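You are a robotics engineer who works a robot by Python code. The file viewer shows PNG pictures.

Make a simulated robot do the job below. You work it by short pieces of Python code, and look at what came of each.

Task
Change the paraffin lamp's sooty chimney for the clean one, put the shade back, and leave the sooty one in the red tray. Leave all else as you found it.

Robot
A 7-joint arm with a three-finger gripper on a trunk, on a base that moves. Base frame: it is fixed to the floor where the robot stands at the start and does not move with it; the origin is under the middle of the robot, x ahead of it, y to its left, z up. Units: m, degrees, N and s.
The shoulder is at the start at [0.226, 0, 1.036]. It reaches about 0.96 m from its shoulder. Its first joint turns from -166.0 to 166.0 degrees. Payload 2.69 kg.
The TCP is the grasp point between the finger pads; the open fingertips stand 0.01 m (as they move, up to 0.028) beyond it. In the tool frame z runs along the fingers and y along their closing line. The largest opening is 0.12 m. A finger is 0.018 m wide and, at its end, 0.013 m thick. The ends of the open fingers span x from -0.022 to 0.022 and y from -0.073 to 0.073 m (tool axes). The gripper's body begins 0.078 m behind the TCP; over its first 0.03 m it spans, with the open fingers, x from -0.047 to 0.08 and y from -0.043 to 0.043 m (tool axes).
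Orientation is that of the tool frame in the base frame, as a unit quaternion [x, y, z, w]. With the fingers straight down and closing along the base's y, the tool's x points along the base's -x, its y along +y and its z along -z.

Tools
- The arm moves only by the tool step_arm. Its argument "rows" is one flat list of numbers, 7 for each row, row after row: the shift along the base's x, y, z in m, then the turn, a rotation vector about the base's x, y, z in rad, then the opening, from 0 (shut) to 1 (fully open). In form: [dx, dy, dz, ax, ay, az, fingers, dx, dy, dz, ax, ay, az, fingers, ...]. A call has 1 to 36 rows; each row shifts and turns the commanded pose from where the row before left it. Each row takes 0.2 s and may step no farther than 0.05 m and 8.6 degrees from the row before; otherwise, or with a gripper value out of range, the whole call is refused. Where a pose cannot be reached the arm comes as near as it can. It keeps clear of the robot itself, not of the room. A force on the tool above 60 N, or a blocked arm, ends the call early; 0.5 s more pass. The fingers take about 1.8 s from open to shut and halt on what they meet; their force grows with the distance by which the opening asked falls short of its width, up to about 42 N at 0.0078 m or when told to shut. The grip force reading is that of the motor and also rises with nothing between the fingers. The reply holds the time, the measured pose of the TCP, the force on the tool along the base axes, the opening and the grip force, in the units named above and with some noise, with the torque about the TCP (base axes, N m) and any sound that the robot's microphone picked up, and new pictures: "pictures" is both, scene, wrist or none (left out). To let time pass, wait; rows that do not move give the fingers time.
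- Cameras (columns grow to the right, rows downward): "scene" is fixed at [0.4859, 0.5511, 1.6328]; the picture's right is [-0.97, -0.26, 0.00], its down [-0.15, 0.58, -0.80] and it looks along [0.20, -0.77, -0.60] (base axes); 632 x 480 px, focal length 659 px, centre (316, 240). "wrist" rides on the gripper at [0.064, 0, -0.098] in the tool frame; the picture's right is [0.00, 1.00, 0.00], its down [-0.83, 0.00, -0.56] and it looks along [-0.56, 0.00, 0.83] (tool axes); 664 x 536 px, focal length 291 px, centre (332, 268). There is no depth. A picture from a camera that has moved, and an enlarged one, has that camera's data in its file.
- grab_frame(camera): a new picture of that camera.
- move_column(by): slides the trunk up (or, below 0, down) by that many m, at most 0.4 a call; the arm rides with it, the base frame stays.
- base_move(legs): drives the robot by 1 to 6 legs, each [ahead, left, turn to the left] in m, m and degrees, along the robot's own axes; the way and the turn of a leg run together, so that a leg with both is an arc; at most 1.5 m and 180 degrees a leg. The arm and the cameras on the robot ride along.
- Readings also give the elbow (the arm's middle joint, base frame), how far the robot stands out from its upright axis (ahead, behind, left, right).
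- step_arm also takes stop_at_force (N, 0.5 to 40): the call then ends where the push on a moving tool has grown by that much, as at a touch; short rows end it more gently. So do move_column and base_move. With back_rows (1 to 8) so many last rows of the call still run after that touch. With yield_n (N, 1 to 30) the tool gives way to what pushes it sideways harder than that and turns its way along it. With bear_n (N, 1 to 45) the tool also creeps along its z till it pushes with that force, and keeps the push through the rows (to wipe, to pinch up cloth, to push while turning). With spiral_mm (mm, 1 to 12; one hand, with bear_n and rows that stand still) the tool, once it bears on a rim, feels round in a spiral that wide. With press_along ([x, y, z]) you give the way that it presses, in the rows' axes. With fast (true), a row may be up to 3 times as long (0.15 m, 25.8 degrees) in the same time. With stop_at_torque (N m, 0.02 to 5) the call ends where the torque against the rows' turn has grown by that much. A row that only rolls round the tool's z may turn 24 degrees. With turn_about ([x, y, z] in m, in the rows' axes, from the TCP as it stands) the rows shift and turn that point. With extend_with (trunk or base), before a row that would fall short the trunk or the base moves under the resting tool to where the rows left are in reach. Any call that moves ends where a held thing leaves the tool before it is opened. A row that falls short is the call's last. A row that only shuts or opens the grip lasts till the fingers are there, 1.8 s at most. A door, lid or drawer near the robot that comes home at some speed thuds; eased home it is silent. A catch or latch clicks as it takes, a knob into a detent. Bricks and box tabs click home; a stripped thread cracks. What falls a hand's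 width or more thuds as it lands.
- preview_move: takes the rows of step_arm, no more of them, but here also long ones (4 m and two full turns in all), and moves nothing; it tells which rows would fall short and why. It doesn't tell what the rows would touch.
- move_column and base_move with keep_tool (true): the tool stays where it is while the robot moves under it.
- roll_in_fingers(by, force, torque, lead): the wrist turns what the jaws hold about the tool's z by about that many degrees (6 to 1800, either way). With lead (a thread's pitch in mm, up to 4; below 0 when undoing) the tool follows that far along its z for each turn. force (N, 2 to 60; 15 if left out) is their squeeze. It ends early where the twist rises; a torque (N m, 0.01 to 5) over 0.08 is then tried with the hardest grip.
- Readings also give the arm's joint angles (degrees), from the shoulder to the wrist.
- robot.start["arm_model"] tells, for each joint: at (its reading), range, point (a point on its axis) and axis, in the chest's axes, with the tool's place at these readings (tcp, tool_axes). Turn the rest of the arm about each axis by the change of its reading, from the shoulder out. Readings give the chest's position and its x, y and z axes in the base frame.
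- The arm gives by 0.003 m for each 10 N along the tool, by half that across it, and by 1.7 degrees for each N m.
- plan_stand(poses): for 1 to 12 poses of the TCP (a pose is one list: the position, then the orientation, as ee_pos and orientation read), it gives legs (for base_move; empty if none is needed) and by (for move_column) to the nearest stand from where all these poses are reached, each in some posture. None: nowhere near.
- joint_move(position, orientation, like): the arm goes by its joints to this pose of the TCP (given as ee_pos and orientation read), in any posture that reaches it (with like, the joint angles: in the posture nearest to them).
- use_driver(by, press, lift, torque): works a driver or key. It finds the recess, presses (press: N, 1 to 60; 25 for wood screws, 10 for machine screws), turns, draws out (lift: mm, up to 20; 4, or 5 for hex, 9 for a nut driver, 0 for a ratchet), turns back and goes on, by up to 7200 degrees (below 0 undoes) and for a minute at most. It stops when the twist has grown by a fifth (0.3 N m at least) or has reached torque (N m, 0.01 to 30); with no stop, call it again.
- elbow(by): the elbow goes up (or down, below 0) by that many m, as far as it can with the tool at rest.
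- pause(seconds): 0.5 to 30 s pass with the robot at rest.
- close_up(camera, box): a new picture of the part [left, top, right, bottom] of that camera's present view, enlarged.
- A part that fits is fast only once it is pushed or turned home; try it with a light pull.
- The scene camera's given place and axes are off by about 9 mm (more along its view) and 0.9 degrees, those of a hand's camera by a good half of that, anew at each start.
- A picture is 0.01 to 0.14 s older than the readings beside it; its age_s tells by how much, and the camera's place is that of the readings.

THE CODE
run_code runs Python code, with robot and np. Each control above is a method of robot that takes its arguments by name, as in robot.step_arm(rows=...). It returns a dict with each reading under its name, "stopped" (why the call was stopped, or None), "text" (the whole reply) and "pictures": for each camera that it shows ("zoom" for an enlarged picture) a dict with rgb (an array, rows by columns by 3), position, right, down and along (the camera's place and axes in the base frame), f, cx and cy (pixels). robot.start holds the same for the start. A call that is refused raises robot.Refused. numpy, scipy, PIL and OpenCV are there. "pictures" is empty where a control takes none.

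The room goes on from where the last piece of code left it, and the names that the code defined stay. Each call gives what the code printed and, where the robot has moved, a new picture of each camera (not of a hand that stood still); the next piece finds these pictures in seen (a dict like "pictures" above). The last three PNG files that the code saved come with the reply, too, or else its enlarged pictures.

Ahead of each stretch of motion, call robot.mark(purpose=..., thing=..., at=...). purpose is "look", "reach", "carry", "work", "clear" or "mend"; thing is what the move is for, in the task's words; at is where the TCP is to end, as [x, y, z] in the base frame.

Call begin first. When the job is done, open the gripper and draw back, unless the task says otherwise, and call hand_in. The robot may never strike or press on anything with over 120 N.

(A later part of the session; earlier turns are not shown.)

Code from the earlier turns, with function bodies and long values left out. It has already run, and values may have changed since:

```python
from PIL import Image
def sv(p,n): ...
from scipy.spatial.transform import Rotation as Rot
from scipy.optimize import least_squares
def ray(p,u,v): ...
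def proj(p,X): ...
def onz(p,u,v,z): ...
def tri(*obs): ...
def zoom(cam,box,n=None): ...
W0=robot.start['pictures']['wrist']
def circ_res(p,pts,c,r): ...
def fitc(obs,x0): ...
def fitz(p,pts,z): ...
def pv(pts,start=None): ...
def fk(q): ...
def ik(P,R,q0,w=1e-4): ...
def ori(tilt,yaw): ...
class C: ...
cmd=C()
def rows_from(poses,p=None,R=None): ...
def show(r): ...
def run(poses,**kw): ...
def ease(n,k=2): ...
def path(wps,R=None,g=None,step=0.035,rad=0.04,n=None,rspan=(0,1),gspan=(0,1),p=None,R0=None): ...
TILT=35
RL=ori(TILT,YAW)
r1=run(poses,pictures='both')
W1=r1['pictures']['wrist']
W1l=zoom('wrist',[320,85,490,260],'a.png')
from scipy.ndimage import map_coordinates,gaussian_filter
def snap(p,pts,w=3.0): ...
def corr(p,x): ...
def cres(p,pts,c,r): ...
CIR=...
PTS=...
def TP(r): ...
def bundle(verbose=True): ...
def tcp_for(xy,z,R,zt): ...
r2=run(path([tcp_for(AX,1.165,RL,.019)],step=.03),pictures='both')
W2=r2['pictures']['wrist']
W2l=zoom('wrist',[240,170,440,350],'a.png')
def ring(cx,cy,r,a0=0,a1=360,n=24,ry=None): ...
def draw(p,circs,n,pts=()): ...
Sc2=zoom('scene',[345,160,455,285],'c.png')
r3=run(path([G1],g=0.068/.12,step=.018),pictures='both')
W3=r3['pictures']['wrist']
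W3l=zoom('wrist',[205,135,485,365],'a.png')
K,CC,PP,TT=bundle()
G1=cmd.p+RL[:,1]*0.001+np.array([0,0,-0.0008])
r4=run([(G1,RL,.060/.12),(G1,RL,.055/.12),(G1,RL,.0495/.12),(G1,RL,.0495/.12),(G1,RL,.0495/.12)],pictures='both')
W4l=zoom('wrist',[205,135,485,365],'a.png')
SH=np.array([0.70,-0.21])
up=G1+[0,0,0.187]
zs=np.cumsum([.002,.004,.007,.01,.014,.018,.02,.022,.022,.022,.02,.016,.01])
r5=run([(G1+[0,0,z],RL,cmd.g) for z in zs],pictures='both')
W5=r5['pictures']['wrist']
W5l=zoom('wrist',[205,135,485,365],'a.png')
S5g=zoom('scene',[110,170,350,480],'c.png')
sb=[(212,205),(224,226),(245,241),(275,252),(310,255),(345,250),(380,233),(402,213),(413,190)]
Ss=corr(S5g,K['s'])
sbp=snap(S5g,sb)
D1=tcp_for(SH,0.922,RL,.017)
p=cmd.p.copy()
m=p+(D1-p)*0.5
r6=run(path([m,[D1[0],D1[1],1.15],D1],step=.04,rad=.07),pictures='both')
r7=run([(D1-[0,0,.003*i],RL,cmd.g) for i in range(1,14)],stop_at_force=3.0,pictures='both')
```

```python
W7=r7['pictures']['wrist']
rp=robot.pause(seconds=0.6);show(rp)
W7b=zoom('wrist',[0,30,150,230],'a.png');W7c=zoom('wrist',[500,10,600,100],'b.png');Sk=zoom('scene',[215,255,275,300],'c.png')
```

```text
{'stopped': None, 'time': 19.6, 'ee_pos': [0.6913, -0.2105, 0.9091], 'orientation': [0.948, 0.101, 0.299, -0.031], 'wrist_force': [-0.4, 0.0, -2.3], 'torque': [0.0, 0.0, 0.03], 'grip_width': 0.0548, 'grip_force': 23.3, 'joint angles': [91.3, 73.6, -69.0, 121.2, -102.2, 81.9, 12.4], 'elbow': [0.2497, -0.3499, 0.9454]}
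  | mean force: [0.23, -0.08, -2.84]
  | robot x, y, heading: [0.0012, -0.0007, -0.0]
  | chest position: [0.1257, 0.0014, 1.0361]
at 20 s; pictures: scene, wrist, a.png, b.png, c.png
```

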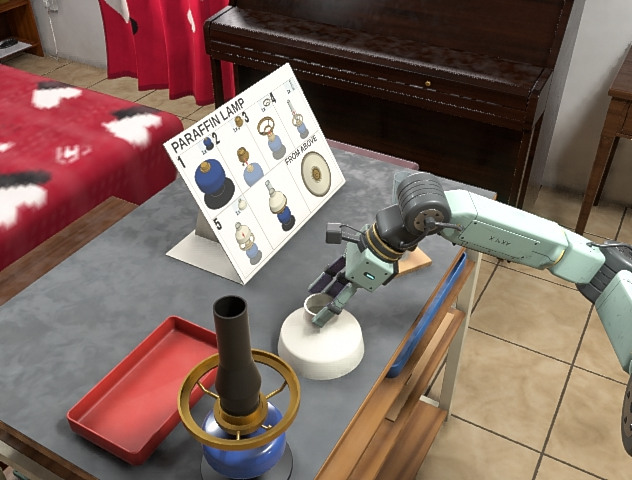

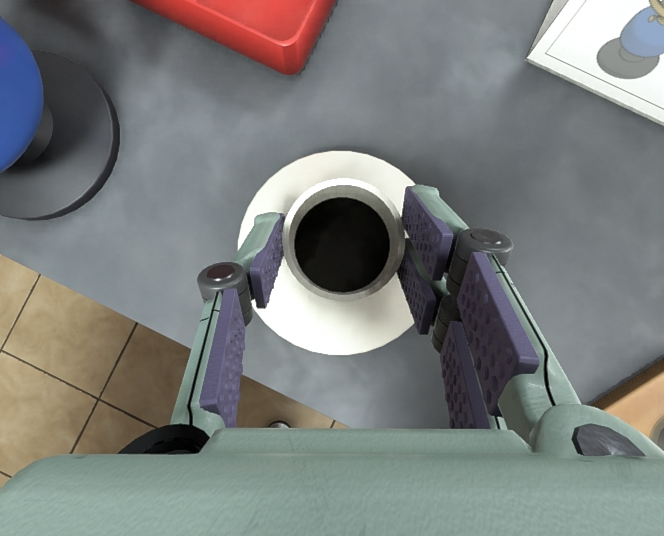

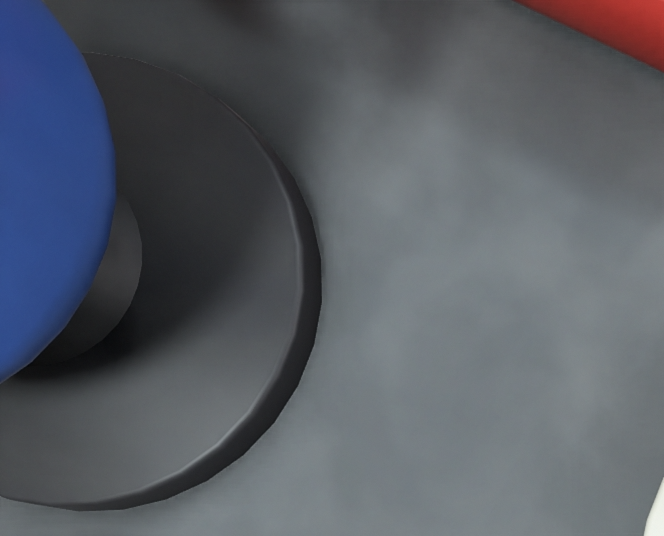

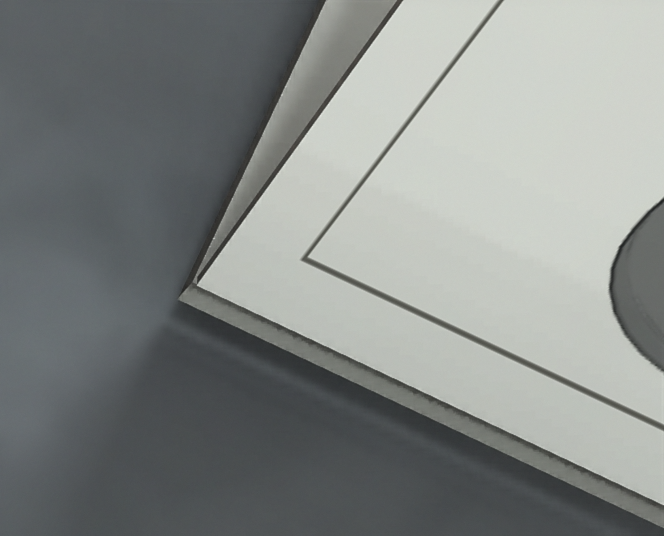

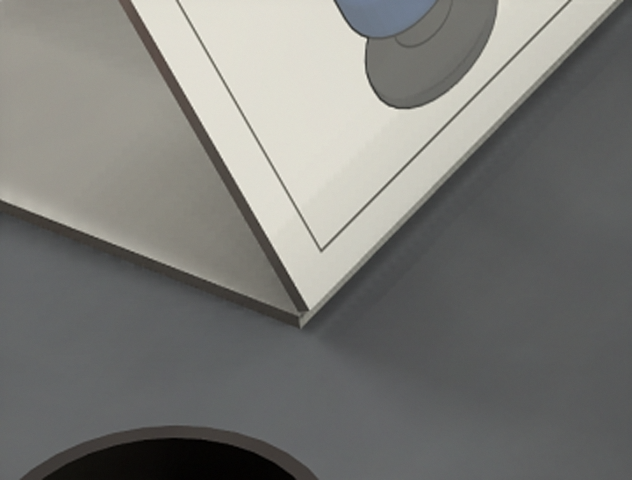

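```python
PTS['cardB']=[('s',Sk,300,329),('w',W7c,178,300),('w',W1,598,180),('w',W2,573,225),('w',W3,633,216),('w',W5,534,236)]
PTS['cardA'].append(('w',W5,575,149))
PTS['cardL']=[('s',Sk,321,251),('w',W7c,304,260)]
CIR['base'].append(('w',W7b,np.array([(100,53),(160,65),(215,96),(262,146),(290,205),(300,280),(288,342),(253,407),(210,455),(150,487),(80,502)])))
K,CC,PP,TT=bundle()
for z in (.79,.795,.80,.805): print(z,fitz(corr(W7b,K['w']),snap(W7b,[(290,170),(312,215),(322,280),(315,340),(295,395),(250,450),(200,485),(140,506),(85,511)]),z))
```

```text
w [-0.0052  0.0033  0.001 ] [ 0.49 -0.16  0.1 ]
s [-0.0046  0.0033 -0.0035] [-0.03 -0.86 -0.38]
top [0.739  0.0435 1.1078 0.0199]
neck [0.7391 0.0437 1.0475 0.0276]
base [0.7396 0.0449 0.8052 0.0668]
ring [0.7394 0.0431 0.9558 0.0788]
trayA [0.8862 0.0897 0.8317]
trayB [1.0186 0.0576 0.8281]
trayC [ 0.9575 -0.1765  0.8342]
cardA [ 1.0764 -0.3757  0.7923]
cardB [ 0.8826 -0.3212  0.8011]
tcorner [0.6772 0.1865 0.7824]
cardL [ 0.8826 -0.3299  0.8103]
a 0.0221
o 0.0097
{'prior': 1.3, 'top0': 0.6, 'top1': 0.7, 'top2': 0.6, 'top3': 0.2, 'top4': 0.5, 'neck0': 0.4, 'neck1': 0.5, 'neck2': 0.9, 'neck3': 1.8, 'base0': 0.7, 'base1': 1.6, 'base2': 0.9, 'base3': 2.6, 'ring0': 0.7, 'ring1': 0.5, 'ring2': 0.4, 'trayA': 0.8, 'trayB': 1.8, 'trayC': 1.1, 'cardA': 0.9, 'cardB': 1.9, 'tcorner': 1.2, 'cardL': 0.1, 'fing': 1.8, 'ax': 1.8}
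0.79 (array([0.7432, 0.0516, 0.0679]), np.float64(0.0002))
0.795 (array([0.742 , 0.0461, 0.0665]), np.float64(0.0002))
0.8 (array([0.7407, 0.0406, 0.065 ]), np.float64(0.0002))
0.805 (array([0.7394, 0.0351, 0.0636]), np.float64(0.0002))
at 20 s; pictures: none, as the robot has not moved
```

```python
cmd.p=np.array([D1[0],D1[1],0.909]);cmd.R=RL
q=cmd.p-[0,0,.0012]
r=run([(q,RL,cmd.g)]*3,pictures='none')
mf=r.get('mean force');print(mf)
if mf[2]>-2.0:
    SHP=q.copy()
    robot.mark(purpose='clear',thing='shade',at=[float(q[0]),float(q[1]),1.0])
    r=run([(q,RL,.058/.12),(q,RL,.070/.12)],pictures='none')
```

```text
{'stopped': None, 'time': 20.2, 'ee_pos': [0.6904, -0.2134, 0.908], 'orientation': [0.948, 0.101, 0.301, -0.03], 'wrist_force': [1.5, -0.2, 1.8], 'torque': [0.11, -0.02, 0.02], 'grip_width': 0.0548, 'grip_force': 22.9, 'joint angles': [91.5, 73.4, -69.1, 121.3, -102.3, 81.8, 12.3], 'elbow': [0.2497, -0.3478, 0.9463]}
  | mean force: [1.79, 0.18, 1.55]
  | joints allow a turn about the tool's z of: [170.0, -180.0]
  | robot x, y, heading: [0.0012, -0.0007, -0.0]
  | chest position: [0.1256, 0.0014, 1.0362]
  err [-0.0001 -0.0014  0.0002] [-0.18 -0.25  0.09]
[1.79, 0.18, 1.55]
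{'stopped': None, 'time': 21.4, 'ee_pos': [0.6905, -0.2134, 0.9082], 'orientation': [0.948, 0.101, 0.3, -0.03], 'wrist_force': [0.2, 0.2, -1.3], 'torque': [0.01, -0.01, -0.02], 'grip_width': 0.0695, 'grip_force': 0.0, 'joint angles': [91.4, 73.5, -69.0, 121.2, -102.2, 81.9, 12.3], 'elbow': [0.2511, -0.3504, 0.9458]}
  | mean force: [0.16, -0.06, -0.69]
  | joints allow a turn about the tool's z of: [170.0, -180.0]
  | robot x, y, heading: [0.0012, -0.0007, -0.0]
  | chest position: [0.1256, 0.0014, 1.0362]
  err [ 0.     -0.0014  0.0004] [-0.19 -0.14  0.1 ]
at 21 s; pictures: scene, wrist
```

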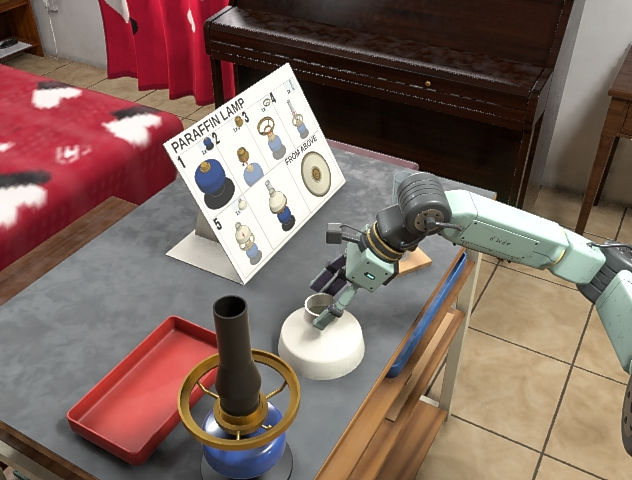

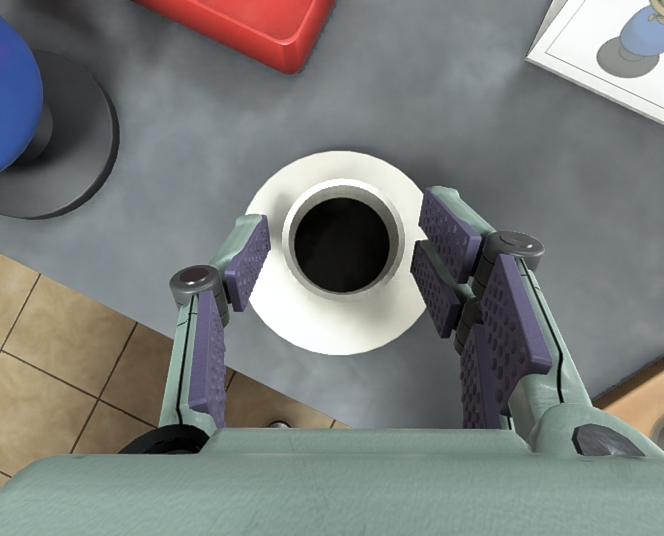

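```python
AX=np.array([0.7396,0.0424])
G2=tcp_for(AX,1.085,RL,.005)
robot.mark(purpose='reach',thing='sooty chimney',at=[float(x) for x in G2])
p=cmd.p.copy()
ps=path([p+[0,0,.09],[0.715,-0.08,1.17],[G2[0],G2[1],1.17],G2],step=.033,rad=[.04,.06,.03],g=.066/.12,gspan=(.6,1))
print(robot.preview_move(rows=rows_from(ps))['text'])
r8=run(ps,pictures='both');W8=r8['pictures']['wrist']
W8l=zoom('wrist',[235,145,455,335],'a.png')
S8g=zoom('scene',[175,265,305,385],'c.png')
```

```text
every row is in reach
{'stopped': None, 'time': 25.3, 'ee_pos': [0.736, 0.0421, 1.0851], 'orientation': [0.949, 0.101, 0.298, -0.029], 'wrist_force': [-0.7, 0.1, 0.3], 'torque': [-0.03, 0.02, -0.01], 'grip_width': 0.0666, 'grip_force': 0.0, 'joint angles': [58.8, 105.8, -61.1, 114.4, -89.5, 85.6, 48.7], 'elbow': [0.4294, -0.2748, 1.1479]}
  | joints allow a turn about the tool's z of: [120.0, -220.0]
  | robot x, y, heading: [0.0012, -0.0007, -0.0]
  | chest position: [0.1256, 0.0014, 1.0365]
  err [-0.0008  0.0003  0.0001] [-0.32  0.1   0.06]
at 25 s; pictures: scene, wrist, a.png, c.png
```

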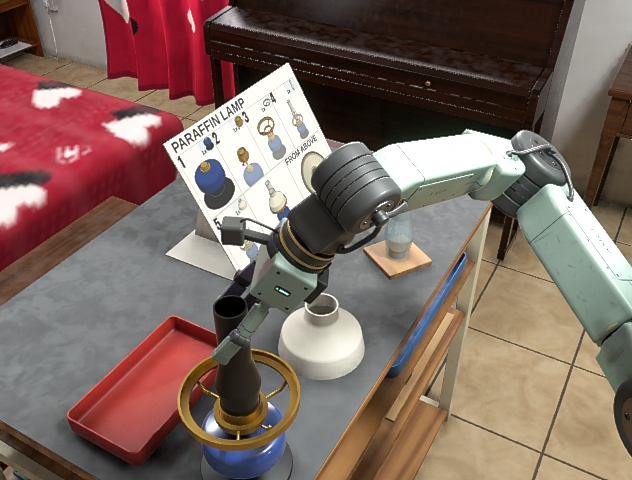

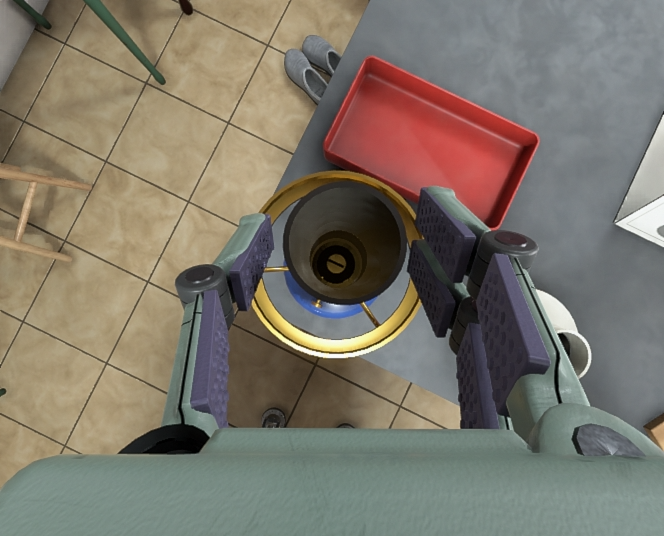

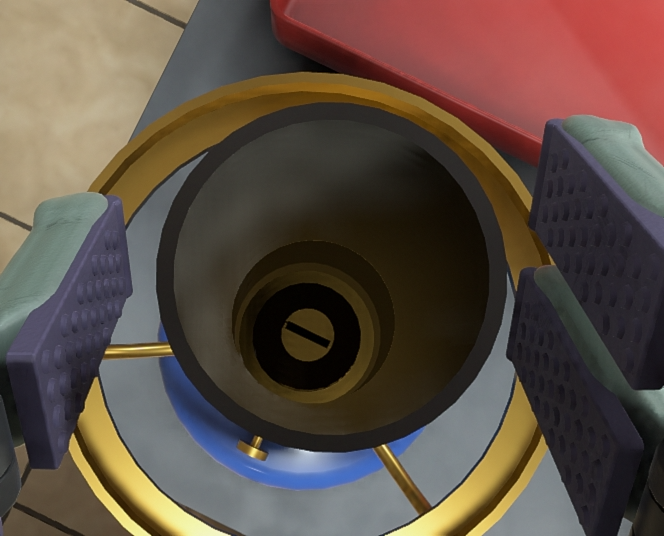

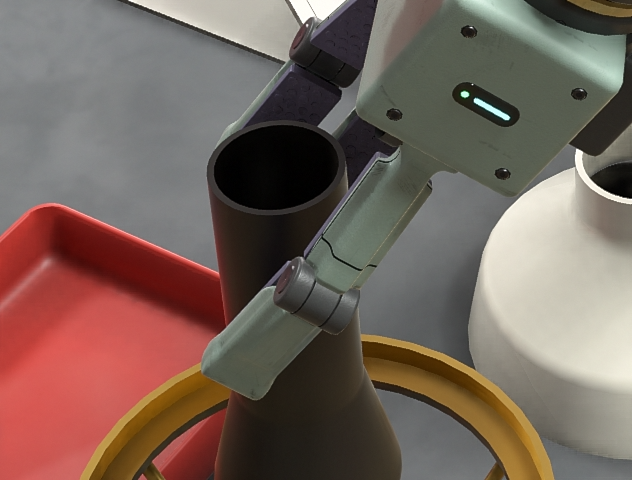

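```python
def fitr(p,pts,r,z0):
    c=onz(p,*np.mean(pts,0),z0);s=least_squares(lambda x:cres(p,pts,x,r),c,x_scale=.01,loss='soft_l1',f_scale=.0003);return s.x,np.abs(s.fun).max()
def intool(r,X):
    pp,RR=TP(r);return RR.T@(X-pp)
c,e=fitr(corr(W5l,K['w']),snap(W5l,ring(329,245,142.5)),.0275,1.23);yb=intool(r5,c)[1];print('held neck',c,intool(r5,c),e)
c,e=fitr(corr(W8l,K['w']),snap(W8l,ring(331,277,175)),.0199,1.108);yy=intool(r8,c)[1]-yb;print('chimney',c,intool(r8,c),e,yy)
G2=cmd.p+RL[:,1]*np.clip(yy,-.002,.002)
r9=run([(G2,RL,w/.12) for w in (.054,.044,.0365,.0365,.0365)],pictures='both')
W9l=zoom('wrist',[235,145,455,335],'a.png');S9=zoom('scene',[170,280,310,460],'b.png')
```

```text
held neck [0.7406 0.0423 1.2337] [-0.0005 -0.0005  0.0169] 0.00017342084656154708
chimney [0.742  0.0436 1.1085] [ 0.0185 -0.0001 -0.0157] 0.00018011630655073718 0.00048093729541187516
{'stopped': None, 'time': 27.0, 'ee_pos': [0.736, 0.0423, 1.0852], 'orientation': [0.949, 0.1, 0.298, -0.029], 'wrist_force': [0.4, 0.6, -0.1], 'torque': [-0.03, 0.01, 0.03], 'grip_width': 0.0396, 'grip_force': 12.3, 'joint angles': [58.7, 105.9, -61.1, 114.4, -89.5, 85.6, 48.7], 'elbow': [0.4308, -0.2778, 1.1533]}
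  | mean force: [-0.13, 0.22, -0.24]
  | joints allow a turn about the tool's z of: [120.0, -220.0]
  | robot x, y, heading: [0.0012, -0.0007, -0.0]
  | chest position: [0.1256, 0.0014, 1.0364]
  err [-0.0009  0.001   0.0002] [-0.29  0.1  -0.05]
at 27 s; pictures: scene, wrist, a.png, b.png
```

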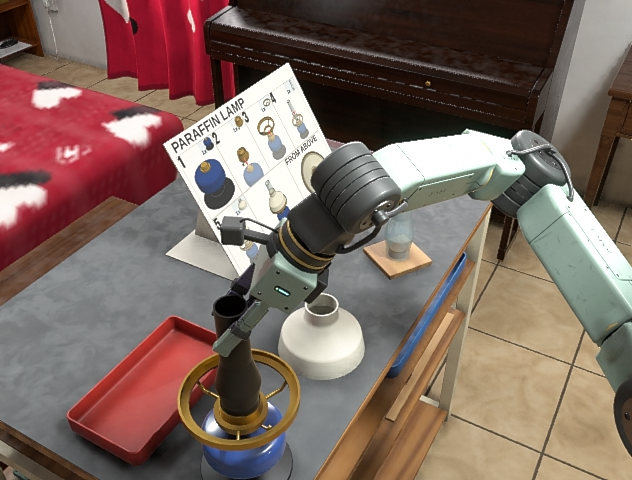

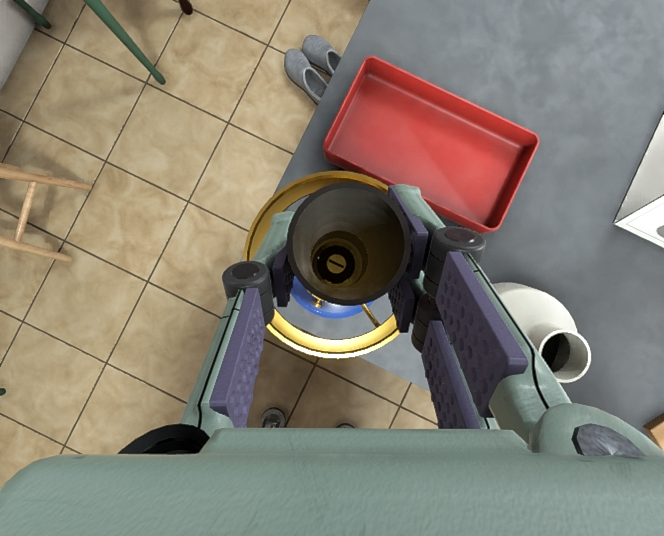

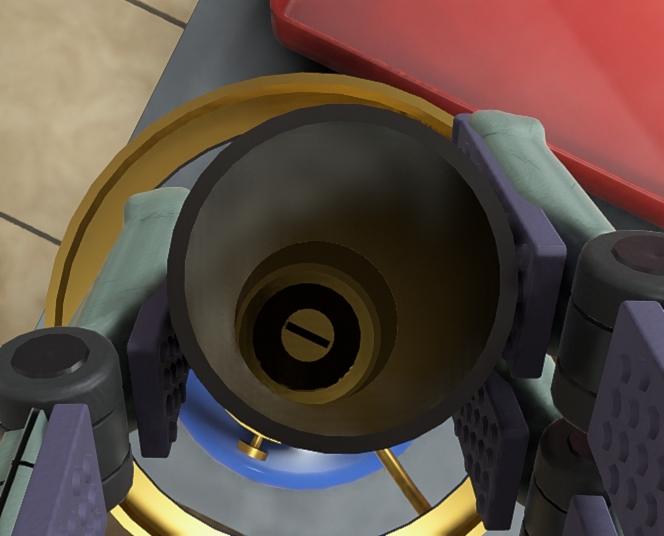

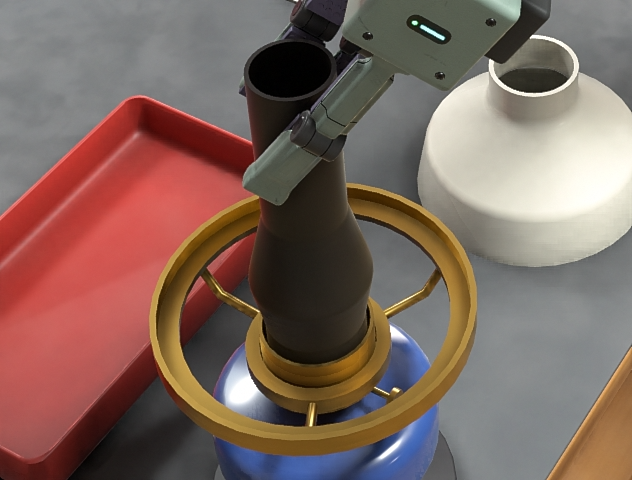

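```python
TR=np.array([0.918,-0.047])
D2=tcp_for(TR,0.965,RL,.007)
robot.mark(purpose='carry',thing='sooty chimney',at=[float(x) for x in D2])
r10=run([(G2+[0,0,.005*i],RL,cmd.g) for i in range(1,12)],stop_at_force=5,pictures='both')
W10l=zoom('wrist',[235,145,455,335],'a.png');S10=zoom('scene',[170,340,310,470],'b.png')
```

```text
{'stopped': None, 'time': 29.6, 'ee_pos': [0.7362, 0.0408, 1.1406], 'orientation': [0.949, 0.102, 0.298, -0.03], 'wrist_force': [0.1, -0.1, -0.3], 'torque': [0.03, 0.0, -0.01], 'grip_width': 0.0396, 'grip_force': 12.1, 'joint angles': [56.8, 109.7, -56.5, 107.7, -85.3, 89.7, 45.7], 'elbow': [0.4321, -0.2611, 1.1776]}
  | joints allow a turn about the tool's z of: [130.0, -210.0]
  | robot x, y, heading: [0.0012, -0.0007, -0.0]
  | chest position: [0.126, 0.0003, 1.0364]
  err [-0.0007 -0.0005  0.0006] [-0.25  0.11  0.2 ]
at 30 s; pictures: scene, wrist, a.png, b.png
```

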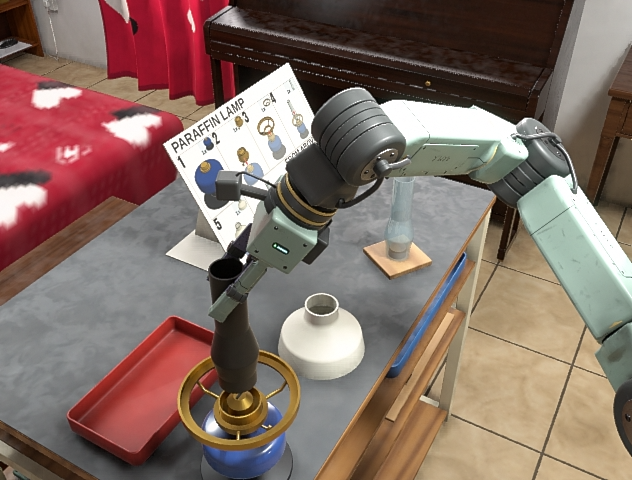

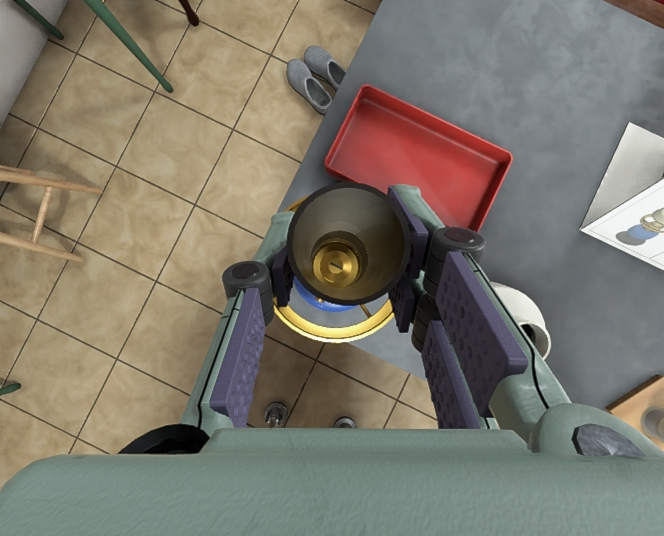

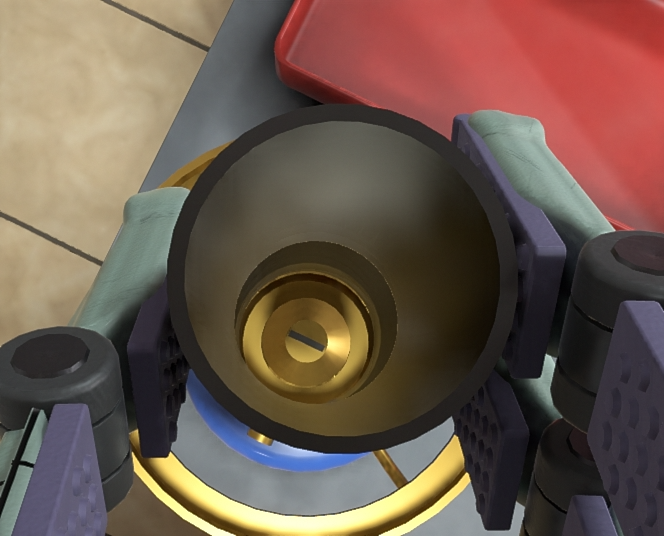

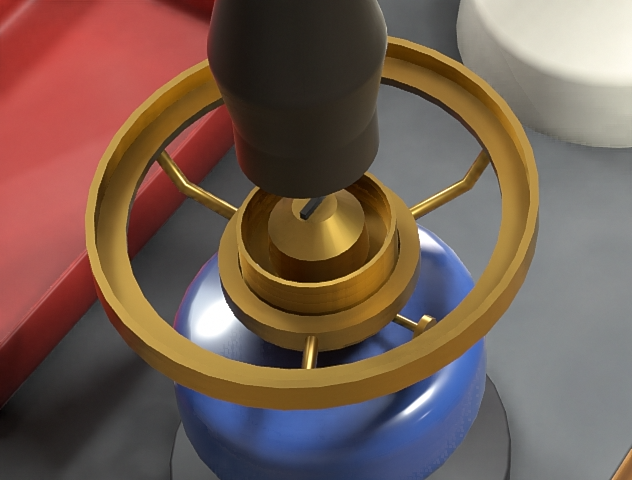

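```python
def fitax(p,pts,xy,z0,r0):
    # height and radius, with the centre kept on the given axis along the view and free across it
    s=least_squares(lambda x:cres(p,pts,np.r_[xy+x[2]*p['right'][:2],x[0]],x[1]),[z0,r0,0],x_scale=.01);return s.x,np.abs(s.fun).max().round(4)
Sx=corr(S10,K['s']);ax=CC['top'][:2]
print('ring out',fitax(Sx,[(85,235),(97,175),(140,108),(190,68),(410,42),(470,75),(520,130),(539,190),(520,270),(450,345),(380,372),(290,383),(200,368),(120,315)],ax,.95,.07))
print('ring in',fitax(Sx,[(95,235),(107,177),(147,114),(195,75),(408,50),(465,82),(511,134),(529,190),(512,265),(445,336),(377,363),(290,373),(203,358),(128,310)],ax,.95,.07))
print('gallery out',fitax(Sx,[(236,230),(245,200),(245,260),(275,282),(310,288),(350,279),(385,252),(398,215),(388,186),(370,172)],ax,.94,.026))
print('gallery in',fitax(Sx,[(242,230),(250,203),(250,256),(278,277),(310,282),(348,274),(380,249),(392,215),(383,190),(366,176)],ax,.94,.026))
print('foot',fitax(Sx,snap(S10,[(238,165),(250,182),(275,194),(305,198),(335,193),(362,176),(378,152)]),ax,.98,.023))
print('dome',fitax(Sx,[(268,222),(275,245),(295,258),(315,261),(340,255),(358,240),(365,218),(358,198)],ax,.94,.016))
print('dometop',fitax(Sx,[(291,205),(298,218),(314,223),(331,217),(337,203)],ax,.95,.008))
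print('tray',[onz(corr(W8,K['w']),u,v,.83) for u,v in [(324,150),(370,56),(538,137),(497,228)]])
```

```text
ring out (array([ 0.9561,  0.0788, -0.0008]), np.float64(0.0019))
ring in (array([ 0.9559,  0.0751, -0.0008]), np.float64(0.0018))
gallery out (array([ 0.9421,  0.0287, -0.0008]), np.float64(0.0004))
gallery in (array([ 0.9422,  0.0264, -0.0008]), np.float64(0.0003))
foot (array([ 0.9843,  0.0246, -0.0008]), np.float64(0.0001))
dome (array([ 0.9423,  0.0173, -0.0008]), np.float64(0.0002))
dometop (array([ 0.9515,  0.0081, -0.001 ]), np.float64(0.0002))
tray [array([0.8879, 0.0885, 0.83  ]), array([1.0217, 0.0563, 0.83  ]), array([ 0.9638, -0.1787,  0.83  ]), array([ 0.8364, -0.1498,  0.83  ])]
at 30 s; pictures: none, as the robot has not moved
```

```python
TR=np.array([0.924,-0.047])
D2=tcp_for(TR,0.969,RL,.007)
p=cmd.p.copy();m=p+(D2-p)*.5;m[2]=p[2]+.012
ps=path([m,[D2[0],D2[1],1.12],D2],step=.032,rad=.06)
pv_=robot.preview_move(rows=rows_from(ps+[(D2-[0,0,.02],RL,cmd.g)]))['text'];print(pv_)
if pv_.startswith('every'):
    robot.mark(purpose='carry',thing='sooty chimney',at=[float(D2[0]),float(D2[1]),0.957])
    r11=run(ps,pictures='both')
    r12=run([(D2-[0,0,.002*i],RL,cmd.g) for i in range(1,11)],stop_at_force=2.0,pictures='both')
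    S12=zoom('scene',[50,260,230,475],'a.png')
```

```text
every row is in reach
{'stopped': None, 'time': 32.6, 'ee_pos': [0.9204, -0.0473, 0.9689], 'orientation': [0.948, 0.101, 0.299, -0.03], 'wrist_force': [0.3, -0.2, -1.0], 'torque': [0.01, -0.01, -0.01], 'grip_width': 0.0396, 'grip_force': 12.4, 'joint angles': [49.4, 94.1, -75.8, 84.4, -101.4, 72.4, 24.0], 'elbow': [0.4881, -0.2485, 1.0696]}
  | joints allow a turn about the tool's z of: [150.0, -190.0]
  | robot x, y, heading: [0.0012, -0.0007, -0.0]
  | chest position: [0.1272, -0.0004, 1.0351]
  err [ 0.0003  0.0005 -0.0001] [-0.2  -0.03  0.1 ]
{'stopped': "stopped in row 7: the force on the tool changed by as much as was asked; the commanded pose now lies on the row's line, as far along as the tool got", 'time': 34.6, 'ee_pos': [0.92, -0.0479, 0.959], 'orientation': [0.948, 0.101, 0.3, -0.029], 'wrist_force': [0.7, 0.7, 0.3], 'torque': [-0.02, 0.0, -0.01], 'grip_width': 0.0396, 'grip_force': 12.4, 'joint angles': [49.6, 93.4, -76.5, 84.9, -102.1, 71.8, 24.3], 'elbow': [0.485, -0.2527, 1.0635]}
  | joints allow a turn about the tool's z of: [150.0, -190.0]
  | robot x, y, heading: [0.0012, -0.0007, -0.0]
  | chest position: [0.1271, -0.0004, 1.0351]
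  | stopped in row 7: the force on the tool changed by as much as was asked; the commanded pose now lies on the row's line, as far along as the tool got
  err [0. 0. 0.] [0. 0. 0.]
at 35 s; pictures: scene, wrist, a.png
```

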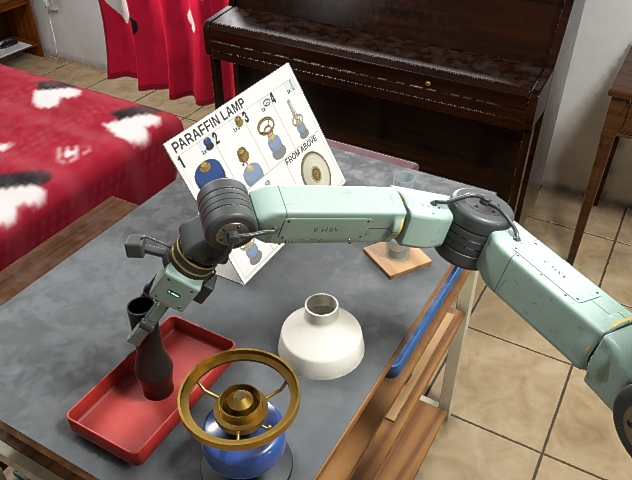

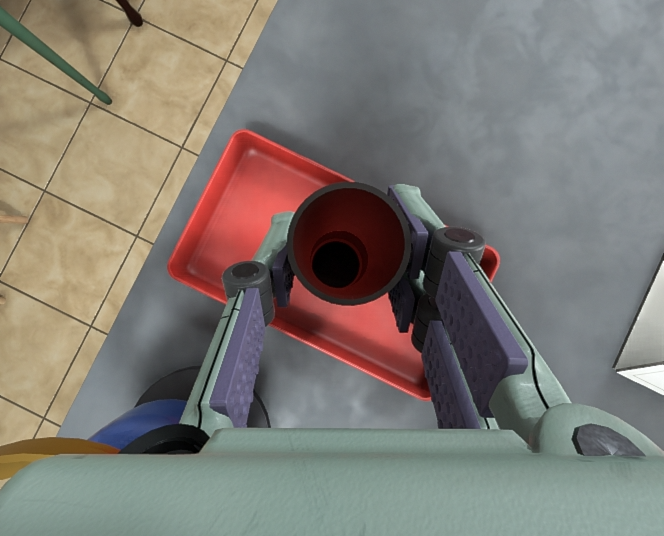

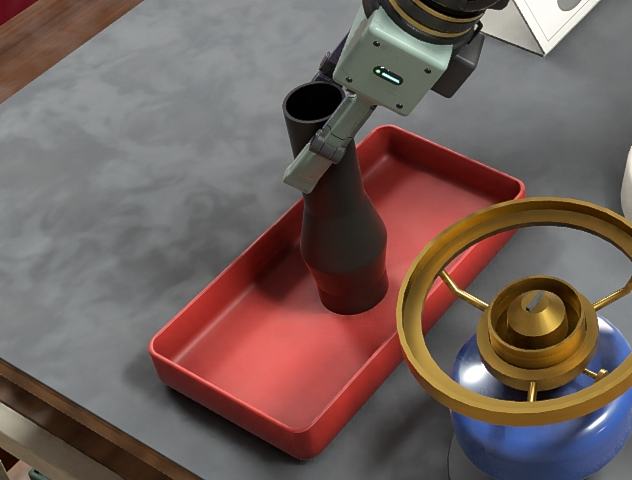

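```python
cmd.p=np.array([D2[0],D2[1],0.959]);cmd.R=RL
robot.mark(purpose='clear',thing='sooty chimney',at=[float(D2[0]),float(D2[1]),1.05])
q=cmd.p-[0,0,.0004]
r13=run([(q,RL,.044/.12),(q,RL,.072/.12)],pictures='both')
Sx=corr(Sc2,K['s']);tp=snap(Sc2,ring(334,65,42,ry=21.5,n=16),2)
for z in (.98,.985,.99,.995): print(z,fitz(Sx,tp,z))
for z in (.805,.81,.815): print(z,np.mean([onz(Sx,u,v,z) for u,v in [(174,339),(277,446),(439,387),(331,286)]],0),fitz(Sx,[(264,365),(275,381),(305,389),(335,383),(351,365)],z))
```

```text
{'stopped': None, 'time': 35.8, 'ee_pos': [0.92, -0.0478, 0.9589], 'orientation': [0.948, 0.102, 0.3, -0.029], 'wrist_force': [-1.2, -0.4, 0.1], 'torque': [-0.04, -0.01, 0.01], 'grip_width': 0.072, 'grip_force': 0.1, 'joint angles': [49.6, 93.4, -76.5, 84.9, -102.1, 71.7, 24.3], 'elbow': [0.485, -0.2527, 1.0635]}
  | joints allow a turn about the tool's z of: [150.0, -190.0]
  | robot x, y, heading: [0.0012, -0.0007, -0.0]
  | chest position: [0.1271, -0.0004, 1.0351]
  err [-0.0001  0.      0.0003] [-0.33 -0.16  0.17]
0.98 (array([ 0.618 , -0.5009,  0.0196]), np.float64(0.0018))
0.985 (array([ 0.617 , -0.4928,  0.0195]), np.float64(0.0018))
0.99 (array([ 0.616 , -0.4847,  0.0193]), np.float64(0.0018))
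0.995 (array([ 0.615 , -0.4765,  0.0192]), np.float64(0.0018))
0.805 [ 0.6172 -0.4879  0.805 ] (array([ 0.6169, -0.489 ,  0.0231]), np.float64(0.0009))
0.81 [ 0.6164 -0.4815  0.81  ] (array([ 0.6161, -0.4827,  0.0229]), np.float64(0.0009))
0.815 [ 0.6156 -0.4752  0.815 ] (array([ 0.6153, -0.4763,  0.0228]), np.float64(0.0009))
at 36 s; pictures: scene, wrist
```

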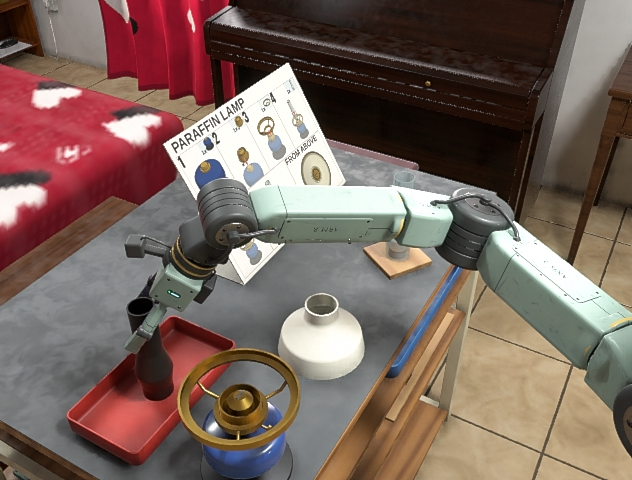

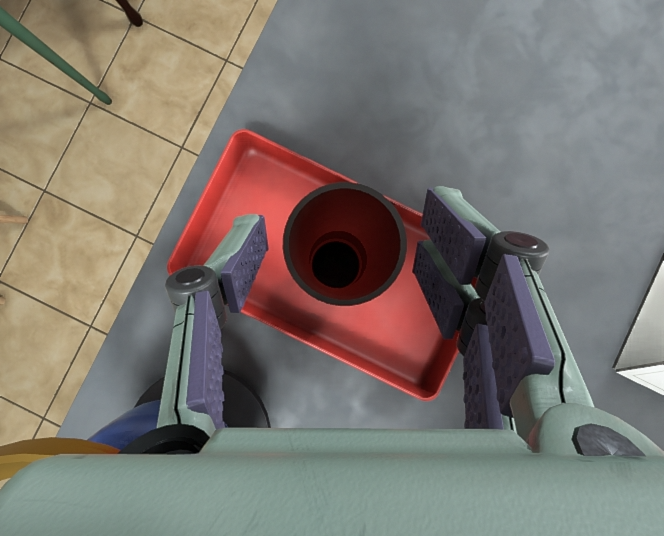

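```python
RC=ori(TILT,-25)
CL=np.array([0.616,-0.483])
A3=tcp_for(CL,1.045,RC,.007)
p=cmd.p.copy()
ps=path([p+[0,0,.115],[A3[0],A3[1],1.075],A3],R=RC,step=.04,rad=[.045,.03],rspan=(.18,.9))
pv_=robot.preview_move(rows=rows_from(ps))['text'];print(pv_)
if pv_.startswith('every'):
    robot.mark(purpose='reach',thing='clean chimney',at=[float(A3[0]),float(A3[1]),0.967])
    r14=run(ps,pictures='both');W14=r14['pictures']['wrist']
    W14l=zoom('wrist',[275,195,405,315],'a.png');S14=zoom('scene',[345,130,465,285],'b.png')
```

```text
every row is in reach
{'stopped': None, 'time': 40.0, 'ee_pos': [0.6112, -0.4817, 1.0435], 'orientation': [0.932, -0.206, 0.292, 0.067], 'wrist_force': [-0.1, 0.5, -0.2], 'torque': [0.0, 0.01, -0.01], 'grip_width': 0.072, 'grip_force': 0.0, 'joint angles': [102.5, 92.1, -61.9, 94.9, -96.0, 84.6, 16.8], 'elbow': [0.1794, -0.3588, 1.0655]}
  | joints allow a turn about the tool's z of: [160.0, -180.0]
  | robot x, y, heading: [0.0012, -0.0007, -0.0]
  | chest position: [0.1266, 0.0007, 1.0364]
  err [-0.0012 -0.0004 -0.0015] [-0.17  0.25 -0.01]
at 40 s; pictures: scene, wrist, a.png, b.png
```

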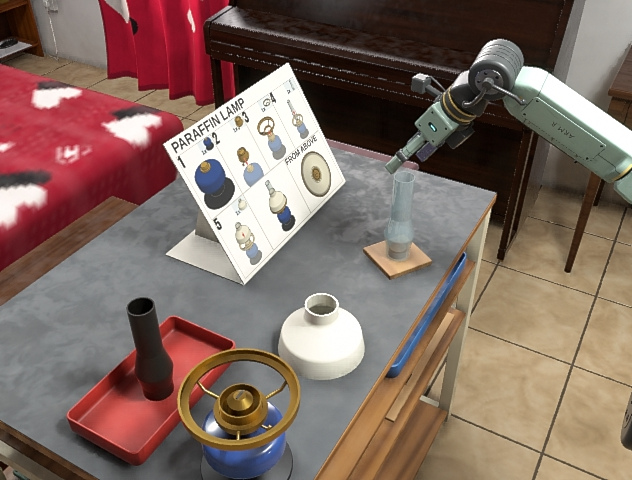

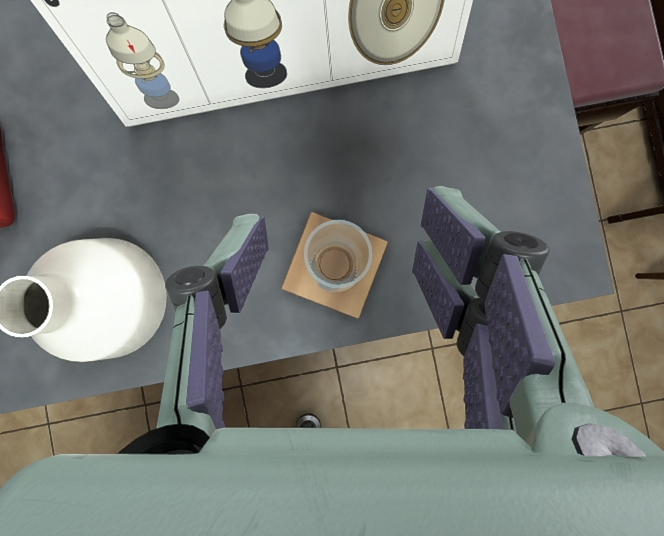

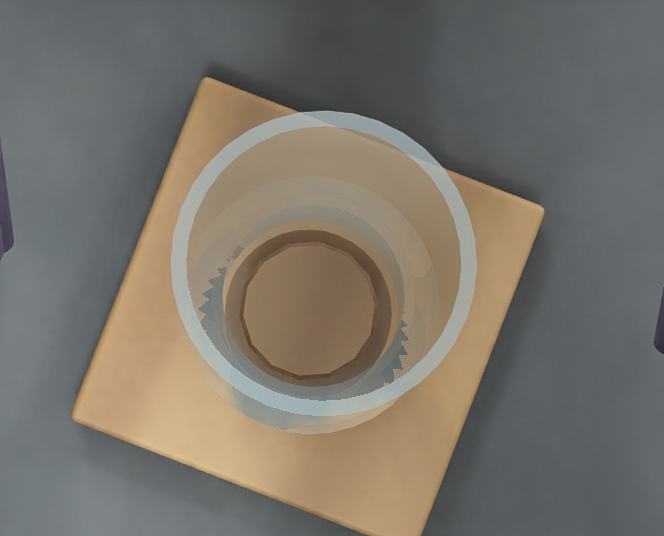

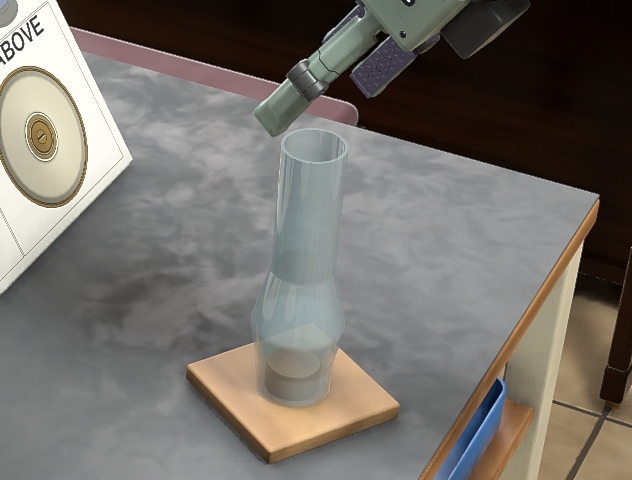

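```python
cs_,e=fitr(corr(W10l,K['w']),snap(W10l,ring(342,278,175)),.0199,1.16);Ts=intool(r10,cs_);print('sooty top held',cs_,Ts,e)
print('waist',fitr(corr(W10l,K['w']),snap(W10l,[(236,310),(247,278),(275,252),(315,241),(355,252),(385,280),(397,320),(388,358)],2),.0179,1.06))
print('dome',onz(corr(W10l,K['w']),306,341.5,.9515),onz(corr(W9l,K['w']),306.5,335.5,.9515))
cc,e=fitr(corr(W14l,K['w']),snap(W14l,ring(324,263.5,152.5)),.0199,.99);print('clean',cc,intool(r14,cc),e)
print('foot in',fitz(corr(W14l,K['w']),snap(W14l,ring(309,307.5,83),3),.81),'peg',fitz(corr(W14l,K['w']),snap(W14l,ring(309,309,66),2),.828))
pp,RR=TP(r14);d=cc-(pp+RR@Ts);print('move',d,RR.T@d)
im=np.asarray(W10l['rgb'])[230:420,215:415];Image.fromarray(im.astype('uint8')).resize((800,760),Image.BICUBIC).save('a.png')
```

```text
sooty top held [0.7392 0.0424 1.1652] [ 0.0168 -0.0009 -0.0183] 0.00013819424193588573
waist (array([0.7394, 0.0428, 1.0773]), np.float64(7.605384773251567e-05))
dome [0.7399 0.0428 0.9515] [0.7419 0.0436 0.9515]
clean [ 0.6176 -0.483   0.9893] [-0.0257 -0.0018  0.0481] 6.105879483205706e-05
foot in (array([ 0.6193, -0.4844,  0.0221]), np.float64(0.0011)) peg (array([ 0.6181, -0.4837,  0.0167]), np.float64(0.0005))
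move [ 0.003  -0.0008 -0.0788] [-0.0425 -0.0009  0.0664]
at 40 s; pictures: a.png
```

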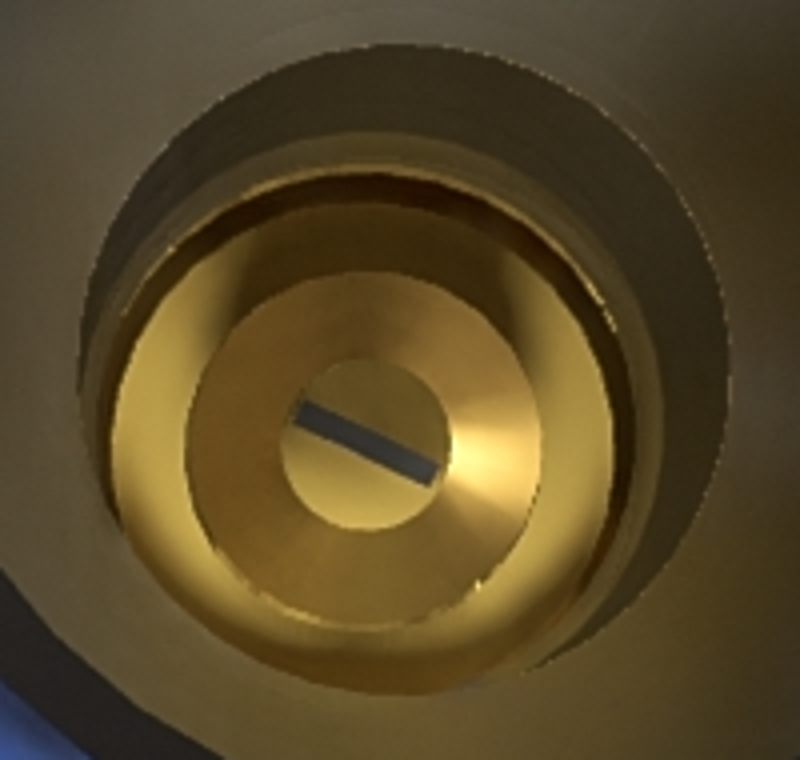

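```python
L=[(robot.start,W0),(r1,W1),(r1,W1l),(r2,W2),(r2,W2l),(r3,W3),(r3,W3l),(r4,W4l),(r5,W5),(r5,W5l),(r7,W7),(r8,W8),(r8,W8l),(r9,W9l),(r10,r10['pictures']['wrist']),(r10,W10l),(r14,W14),(r14,W14l)]
Ms=[];ts=[]
for r,w in L:
    pp,RR=TP(r);t=RR.T@(w['position']-pp);M=RR.T@np.c_[w['right'],w['down'],w['along']];Ms.append(M);ts.append(t)
    print(t,M[:,2],M[:,0],w['position'])
tC=np.mean(ts,0);MC=Rot.from_matrix(np.array(Ms)).mean().as_matrix();print(tC)
def toolcam(w,p=np.zeros(3),R=np.eye(3)):
    q=dict(w);q['position']=p+R@tC;q['right'],q['down'],q['along']=(R@MC).T;return corr(q,K['w'])
R00=ori(TILT,0)
def rel(w,pts,r,z0): return fitr(toolcam(w,R=R00),pts,r,z0)[0]
print('neck held',rel(W5l,snap(W5l,ring(329,245,142.5)),.0275,-.01))
print('sooty free',rel(W8l,snap(W8l,ring(331,277,175)),.0199,.02))
print('sooty held',rel(W10l,snap(W10l,ring(342,278,175)),.0199,.02))
print('clean',rel(W14l,snap(W14l,ring(324,263.5,152.5)),.0199,-.05))
```

```text
[ 0.066   0.0004 -0.099 ] [-0.5564  0.0044  0.8309] [ 0.0064  1.     -0.001 ] [0.3673 0.2395 1.2492]
[ 0.0647 -0.0005 -0.0985] [-0.5559  0.0004  0.8311] [0.0051 1.     0.003 ] [0.62   0.0964 1.3105]
[ 0.0647 -0.0005 -0.0985] [-0.5559  0.0004  0.8311] [0.0051 1.     0.003 ] [0.62   0.0964 1.3105]
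[ 0.0625 -0.0006 -0.0977] [-0.5572  0.0043  0.8304] [ 0.0066  1.     -0.0007] [0.7203 0.0428 1.2795]
[ 0.0625 -0.0006 -0.0977] [-0.5572  0.0043  0.8304] [ 0.0066  1.     -0.0007] [0.7203 0.0428 1.2795]
[ 0.0645  0.0003 -0.099 ] [-0.5543  0.0031  0.8323] [ 0.0022  1.0001 -0.0022] [0.7261 0.0412 1.1767]
[ 0.0645  0.0003 -0.099 ] [-0.5543  0.0031  0.8323] [ 0.0022  1.0001 -0.0022] [0.7261 0.0412 1.1767]
[ 0.0642  0.0003 -0.0996] [-0.5555  0.0026  0.8314] [ 0.0038  1.     -0.0006] [0.7261 0.0393 1.1758]
[ 0.0634 -0.0005 -0.098 ] [-0.5534  0.0019  0.8329] [ 0.0028  1.     -0.0005] [0.7272 0.04   1.3644]
[ 0.0634 -0.0005 -0.098 ] [-0.5534  0.0019  0.8329] [ 0.0028  1.     -0.0005] [0.7272 0.04   1.3644]
[ 0.064   0.0002 -0.0982] [-0.5554  0.0043  0.8315] [ 0.0032  1.     -0.003 ] [ 0.6874 -0.2113  1.0261]
[ 0.0661  0.001  -0.0969] [-0.5549  0.0026  0.8319] [0.0053 1.     0.0003] [0.735  0.0415 1.2024]
[ 0.0661  0.001  -0.0969] [-0.5549  0.0026  0.8319] [0.0053 1.     0.0003] [0.735  0.0415 1.2024]
[ 0.066   0.0008 -0.0969] [-0.555   0.004   0.8319] [0.0078 1.     0.0004] [0.7349 0.0418 1.2024]
[ 0.0643 -0.0012 -0.0995] [-0.5532  0.0046  0.8331] [ 0.0049  1.     -0.0023] [0.7319 0.0416 1.259 ]
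[ 0.0643 -0.0012 -0.0995] [-0.5532  0.0046  0.8331] [ 0.0049  1.     -0.0023] [0.7319 0.0416 1.259 ]
[ 0.0636  0.0001 -0.0972] [-0.555   0.0012  0.8319] [0.0051 0.9999 0.002 ] [ 0.6084 -0.4799  1.1596]
[ 0.0636  0.0001 -0.0972] [-0.555   0.0012  0.8319] [0.0051 0.9999 0.002 ] [ 0.6084 -0.4799  1.1596]
[ 0.0644 -0.0001 -0.0982]
neck held [ 0.0097 -0.     -0.0134]
sooty free [0.004  0.0011 0.0235]
sooty held [ 0.0038 -0.0001  0.0235]
clean [ 0.0066  0.0016 -0.0529]
at 40 s; pictures: none, as the robot has not moved
```

```python
Rz=lambda a:Rot.from_euler('z',a,degrees=True).as_matrix()
G3=cmd.p+Rz(-25)@np.array([.0026,.0015,-.0764])
robot.mark(purpose='reach',thing='clean chimney',at=[float(x) for x in G3])
r15=run(path([G3],g=.056/.12,step=.02),pictures='none')
W15l=zoom('wrist',[235,145,455,335],'a.png')
def autoc(w,cx,cy,r,sw=16):
    # circle of the strongest outer edge near the guess
    im=gaussian_filter(np.asarray(w['rgb']).astype(float),(1,1,0));g=np.sqrt(sum(np.gradient(im,axis=k)**2 for k in (0,1)).sum(2));g=np.minimum(g,8)
    a=np.linspace(0,2*np.pi,120,endpoint=False);best=(0,)
    for rr in np.arange(r-7,r+7.1,1):
        for x in np.arange(cx-sw,cx+sw+.1,1):
            ys=np.arange(cy-sw,cy+sw+.1,1)
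            v=map_coordinates(g,[ys[:,None]+rr*np.sin(a),np.tile(x+rr*np.cos(a),(len(ys),1))],order=1).mean(1)
            if v.max()>best[0]: best=(v.max(),x,ys[v.argmax()],rr)
    return best
b=autoc(W15l,342,278,175);c=rel(W15l,snap(W15l,ring(*b[1:])),.0199,.02);print(b,c)
if abs(c[1])<.0008 and abs(c[0]-.0038)<.002:
    r16=run([(G3,RC,w/.12) for w in (.045,.0365,.0365,.0365)],pictures='both')
    W16l=zoom('wrist',[235,145,455,335],'b.png');b=autoc(W16l,342,278,175);print(b,rel(W16l,snap(W16l,ring(*b[1:])),.0199,.02))
```

```text
{'stopped': None, 'time': 41.6, 'ee_pos': [0.6141, -0.4812, 0.9666], 'orientation': [0.931, -0.206, 0.293, 0.066], 'wrist_force': [0.3, -0.8, 0.7], 'torque': [-0.02, 0.01, 0.0], 'grip_width': 0.0578, 'grip_force': 0.1, 'joint angles': [104.7, 85.1, -67.3, 100.3, -102.2, 79.9, 18.0], 'elbow': [0.1648, -0.3569, 1.0188]}
  | joints allow a turn about the tool's z of: [160.0, -190.0]
  | robot x, y, heading: [0.0012, -0.0007, -0.0]
  | chest position: [0.1262, 0.0001, 1.036]
  err [-0.0013 -0.0002 -0.002 ] [-0.1   0.08  0.01]
(np.float64(8.0), np.float64(341.0), np.float64(271.0), np.float64(176.0)) [ 0.0046 -0.      0.0236]
{'stopped': None, 'time': 43.2, 'ee_pos': [0.614, -0.4813, 0.9666], 'orientation': [0.931, -0.206, 0.293, 0.066], 'wrist_force': [-0.3, 0.1, 0.3], 'torque': [0.02, -0.02, 0.02], 'grip_width': 0.0392, 'grip_force': 12.3, 'joint angles': [104.7, 85.1, -67.3, 100.3, -102.2, 79.9, 18.0], 'elbow': [0.1648, -0.3569, 1.0188]}
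  | mean force: [-0.18, -0.35, 0.19]
  | joints allow a turn about the tool's z of: [160.0, -190.0]
  | robot x, y, heading: [0.0012, -0.0007, -0.0]
  | chest position: [0.1262, 0.0001, 1.036]
  err [-0.0014 -0.0003 -0.002 ] [-0.1   0.08  0.01]
(np.float64(7.992981446239674), np.float64(338.0), np.float64(270.0), np.float64(176.0)) [0.0047 0.0004 0.0236]
at 43 s; pictures: scene, wrist, a.png, b.png
```

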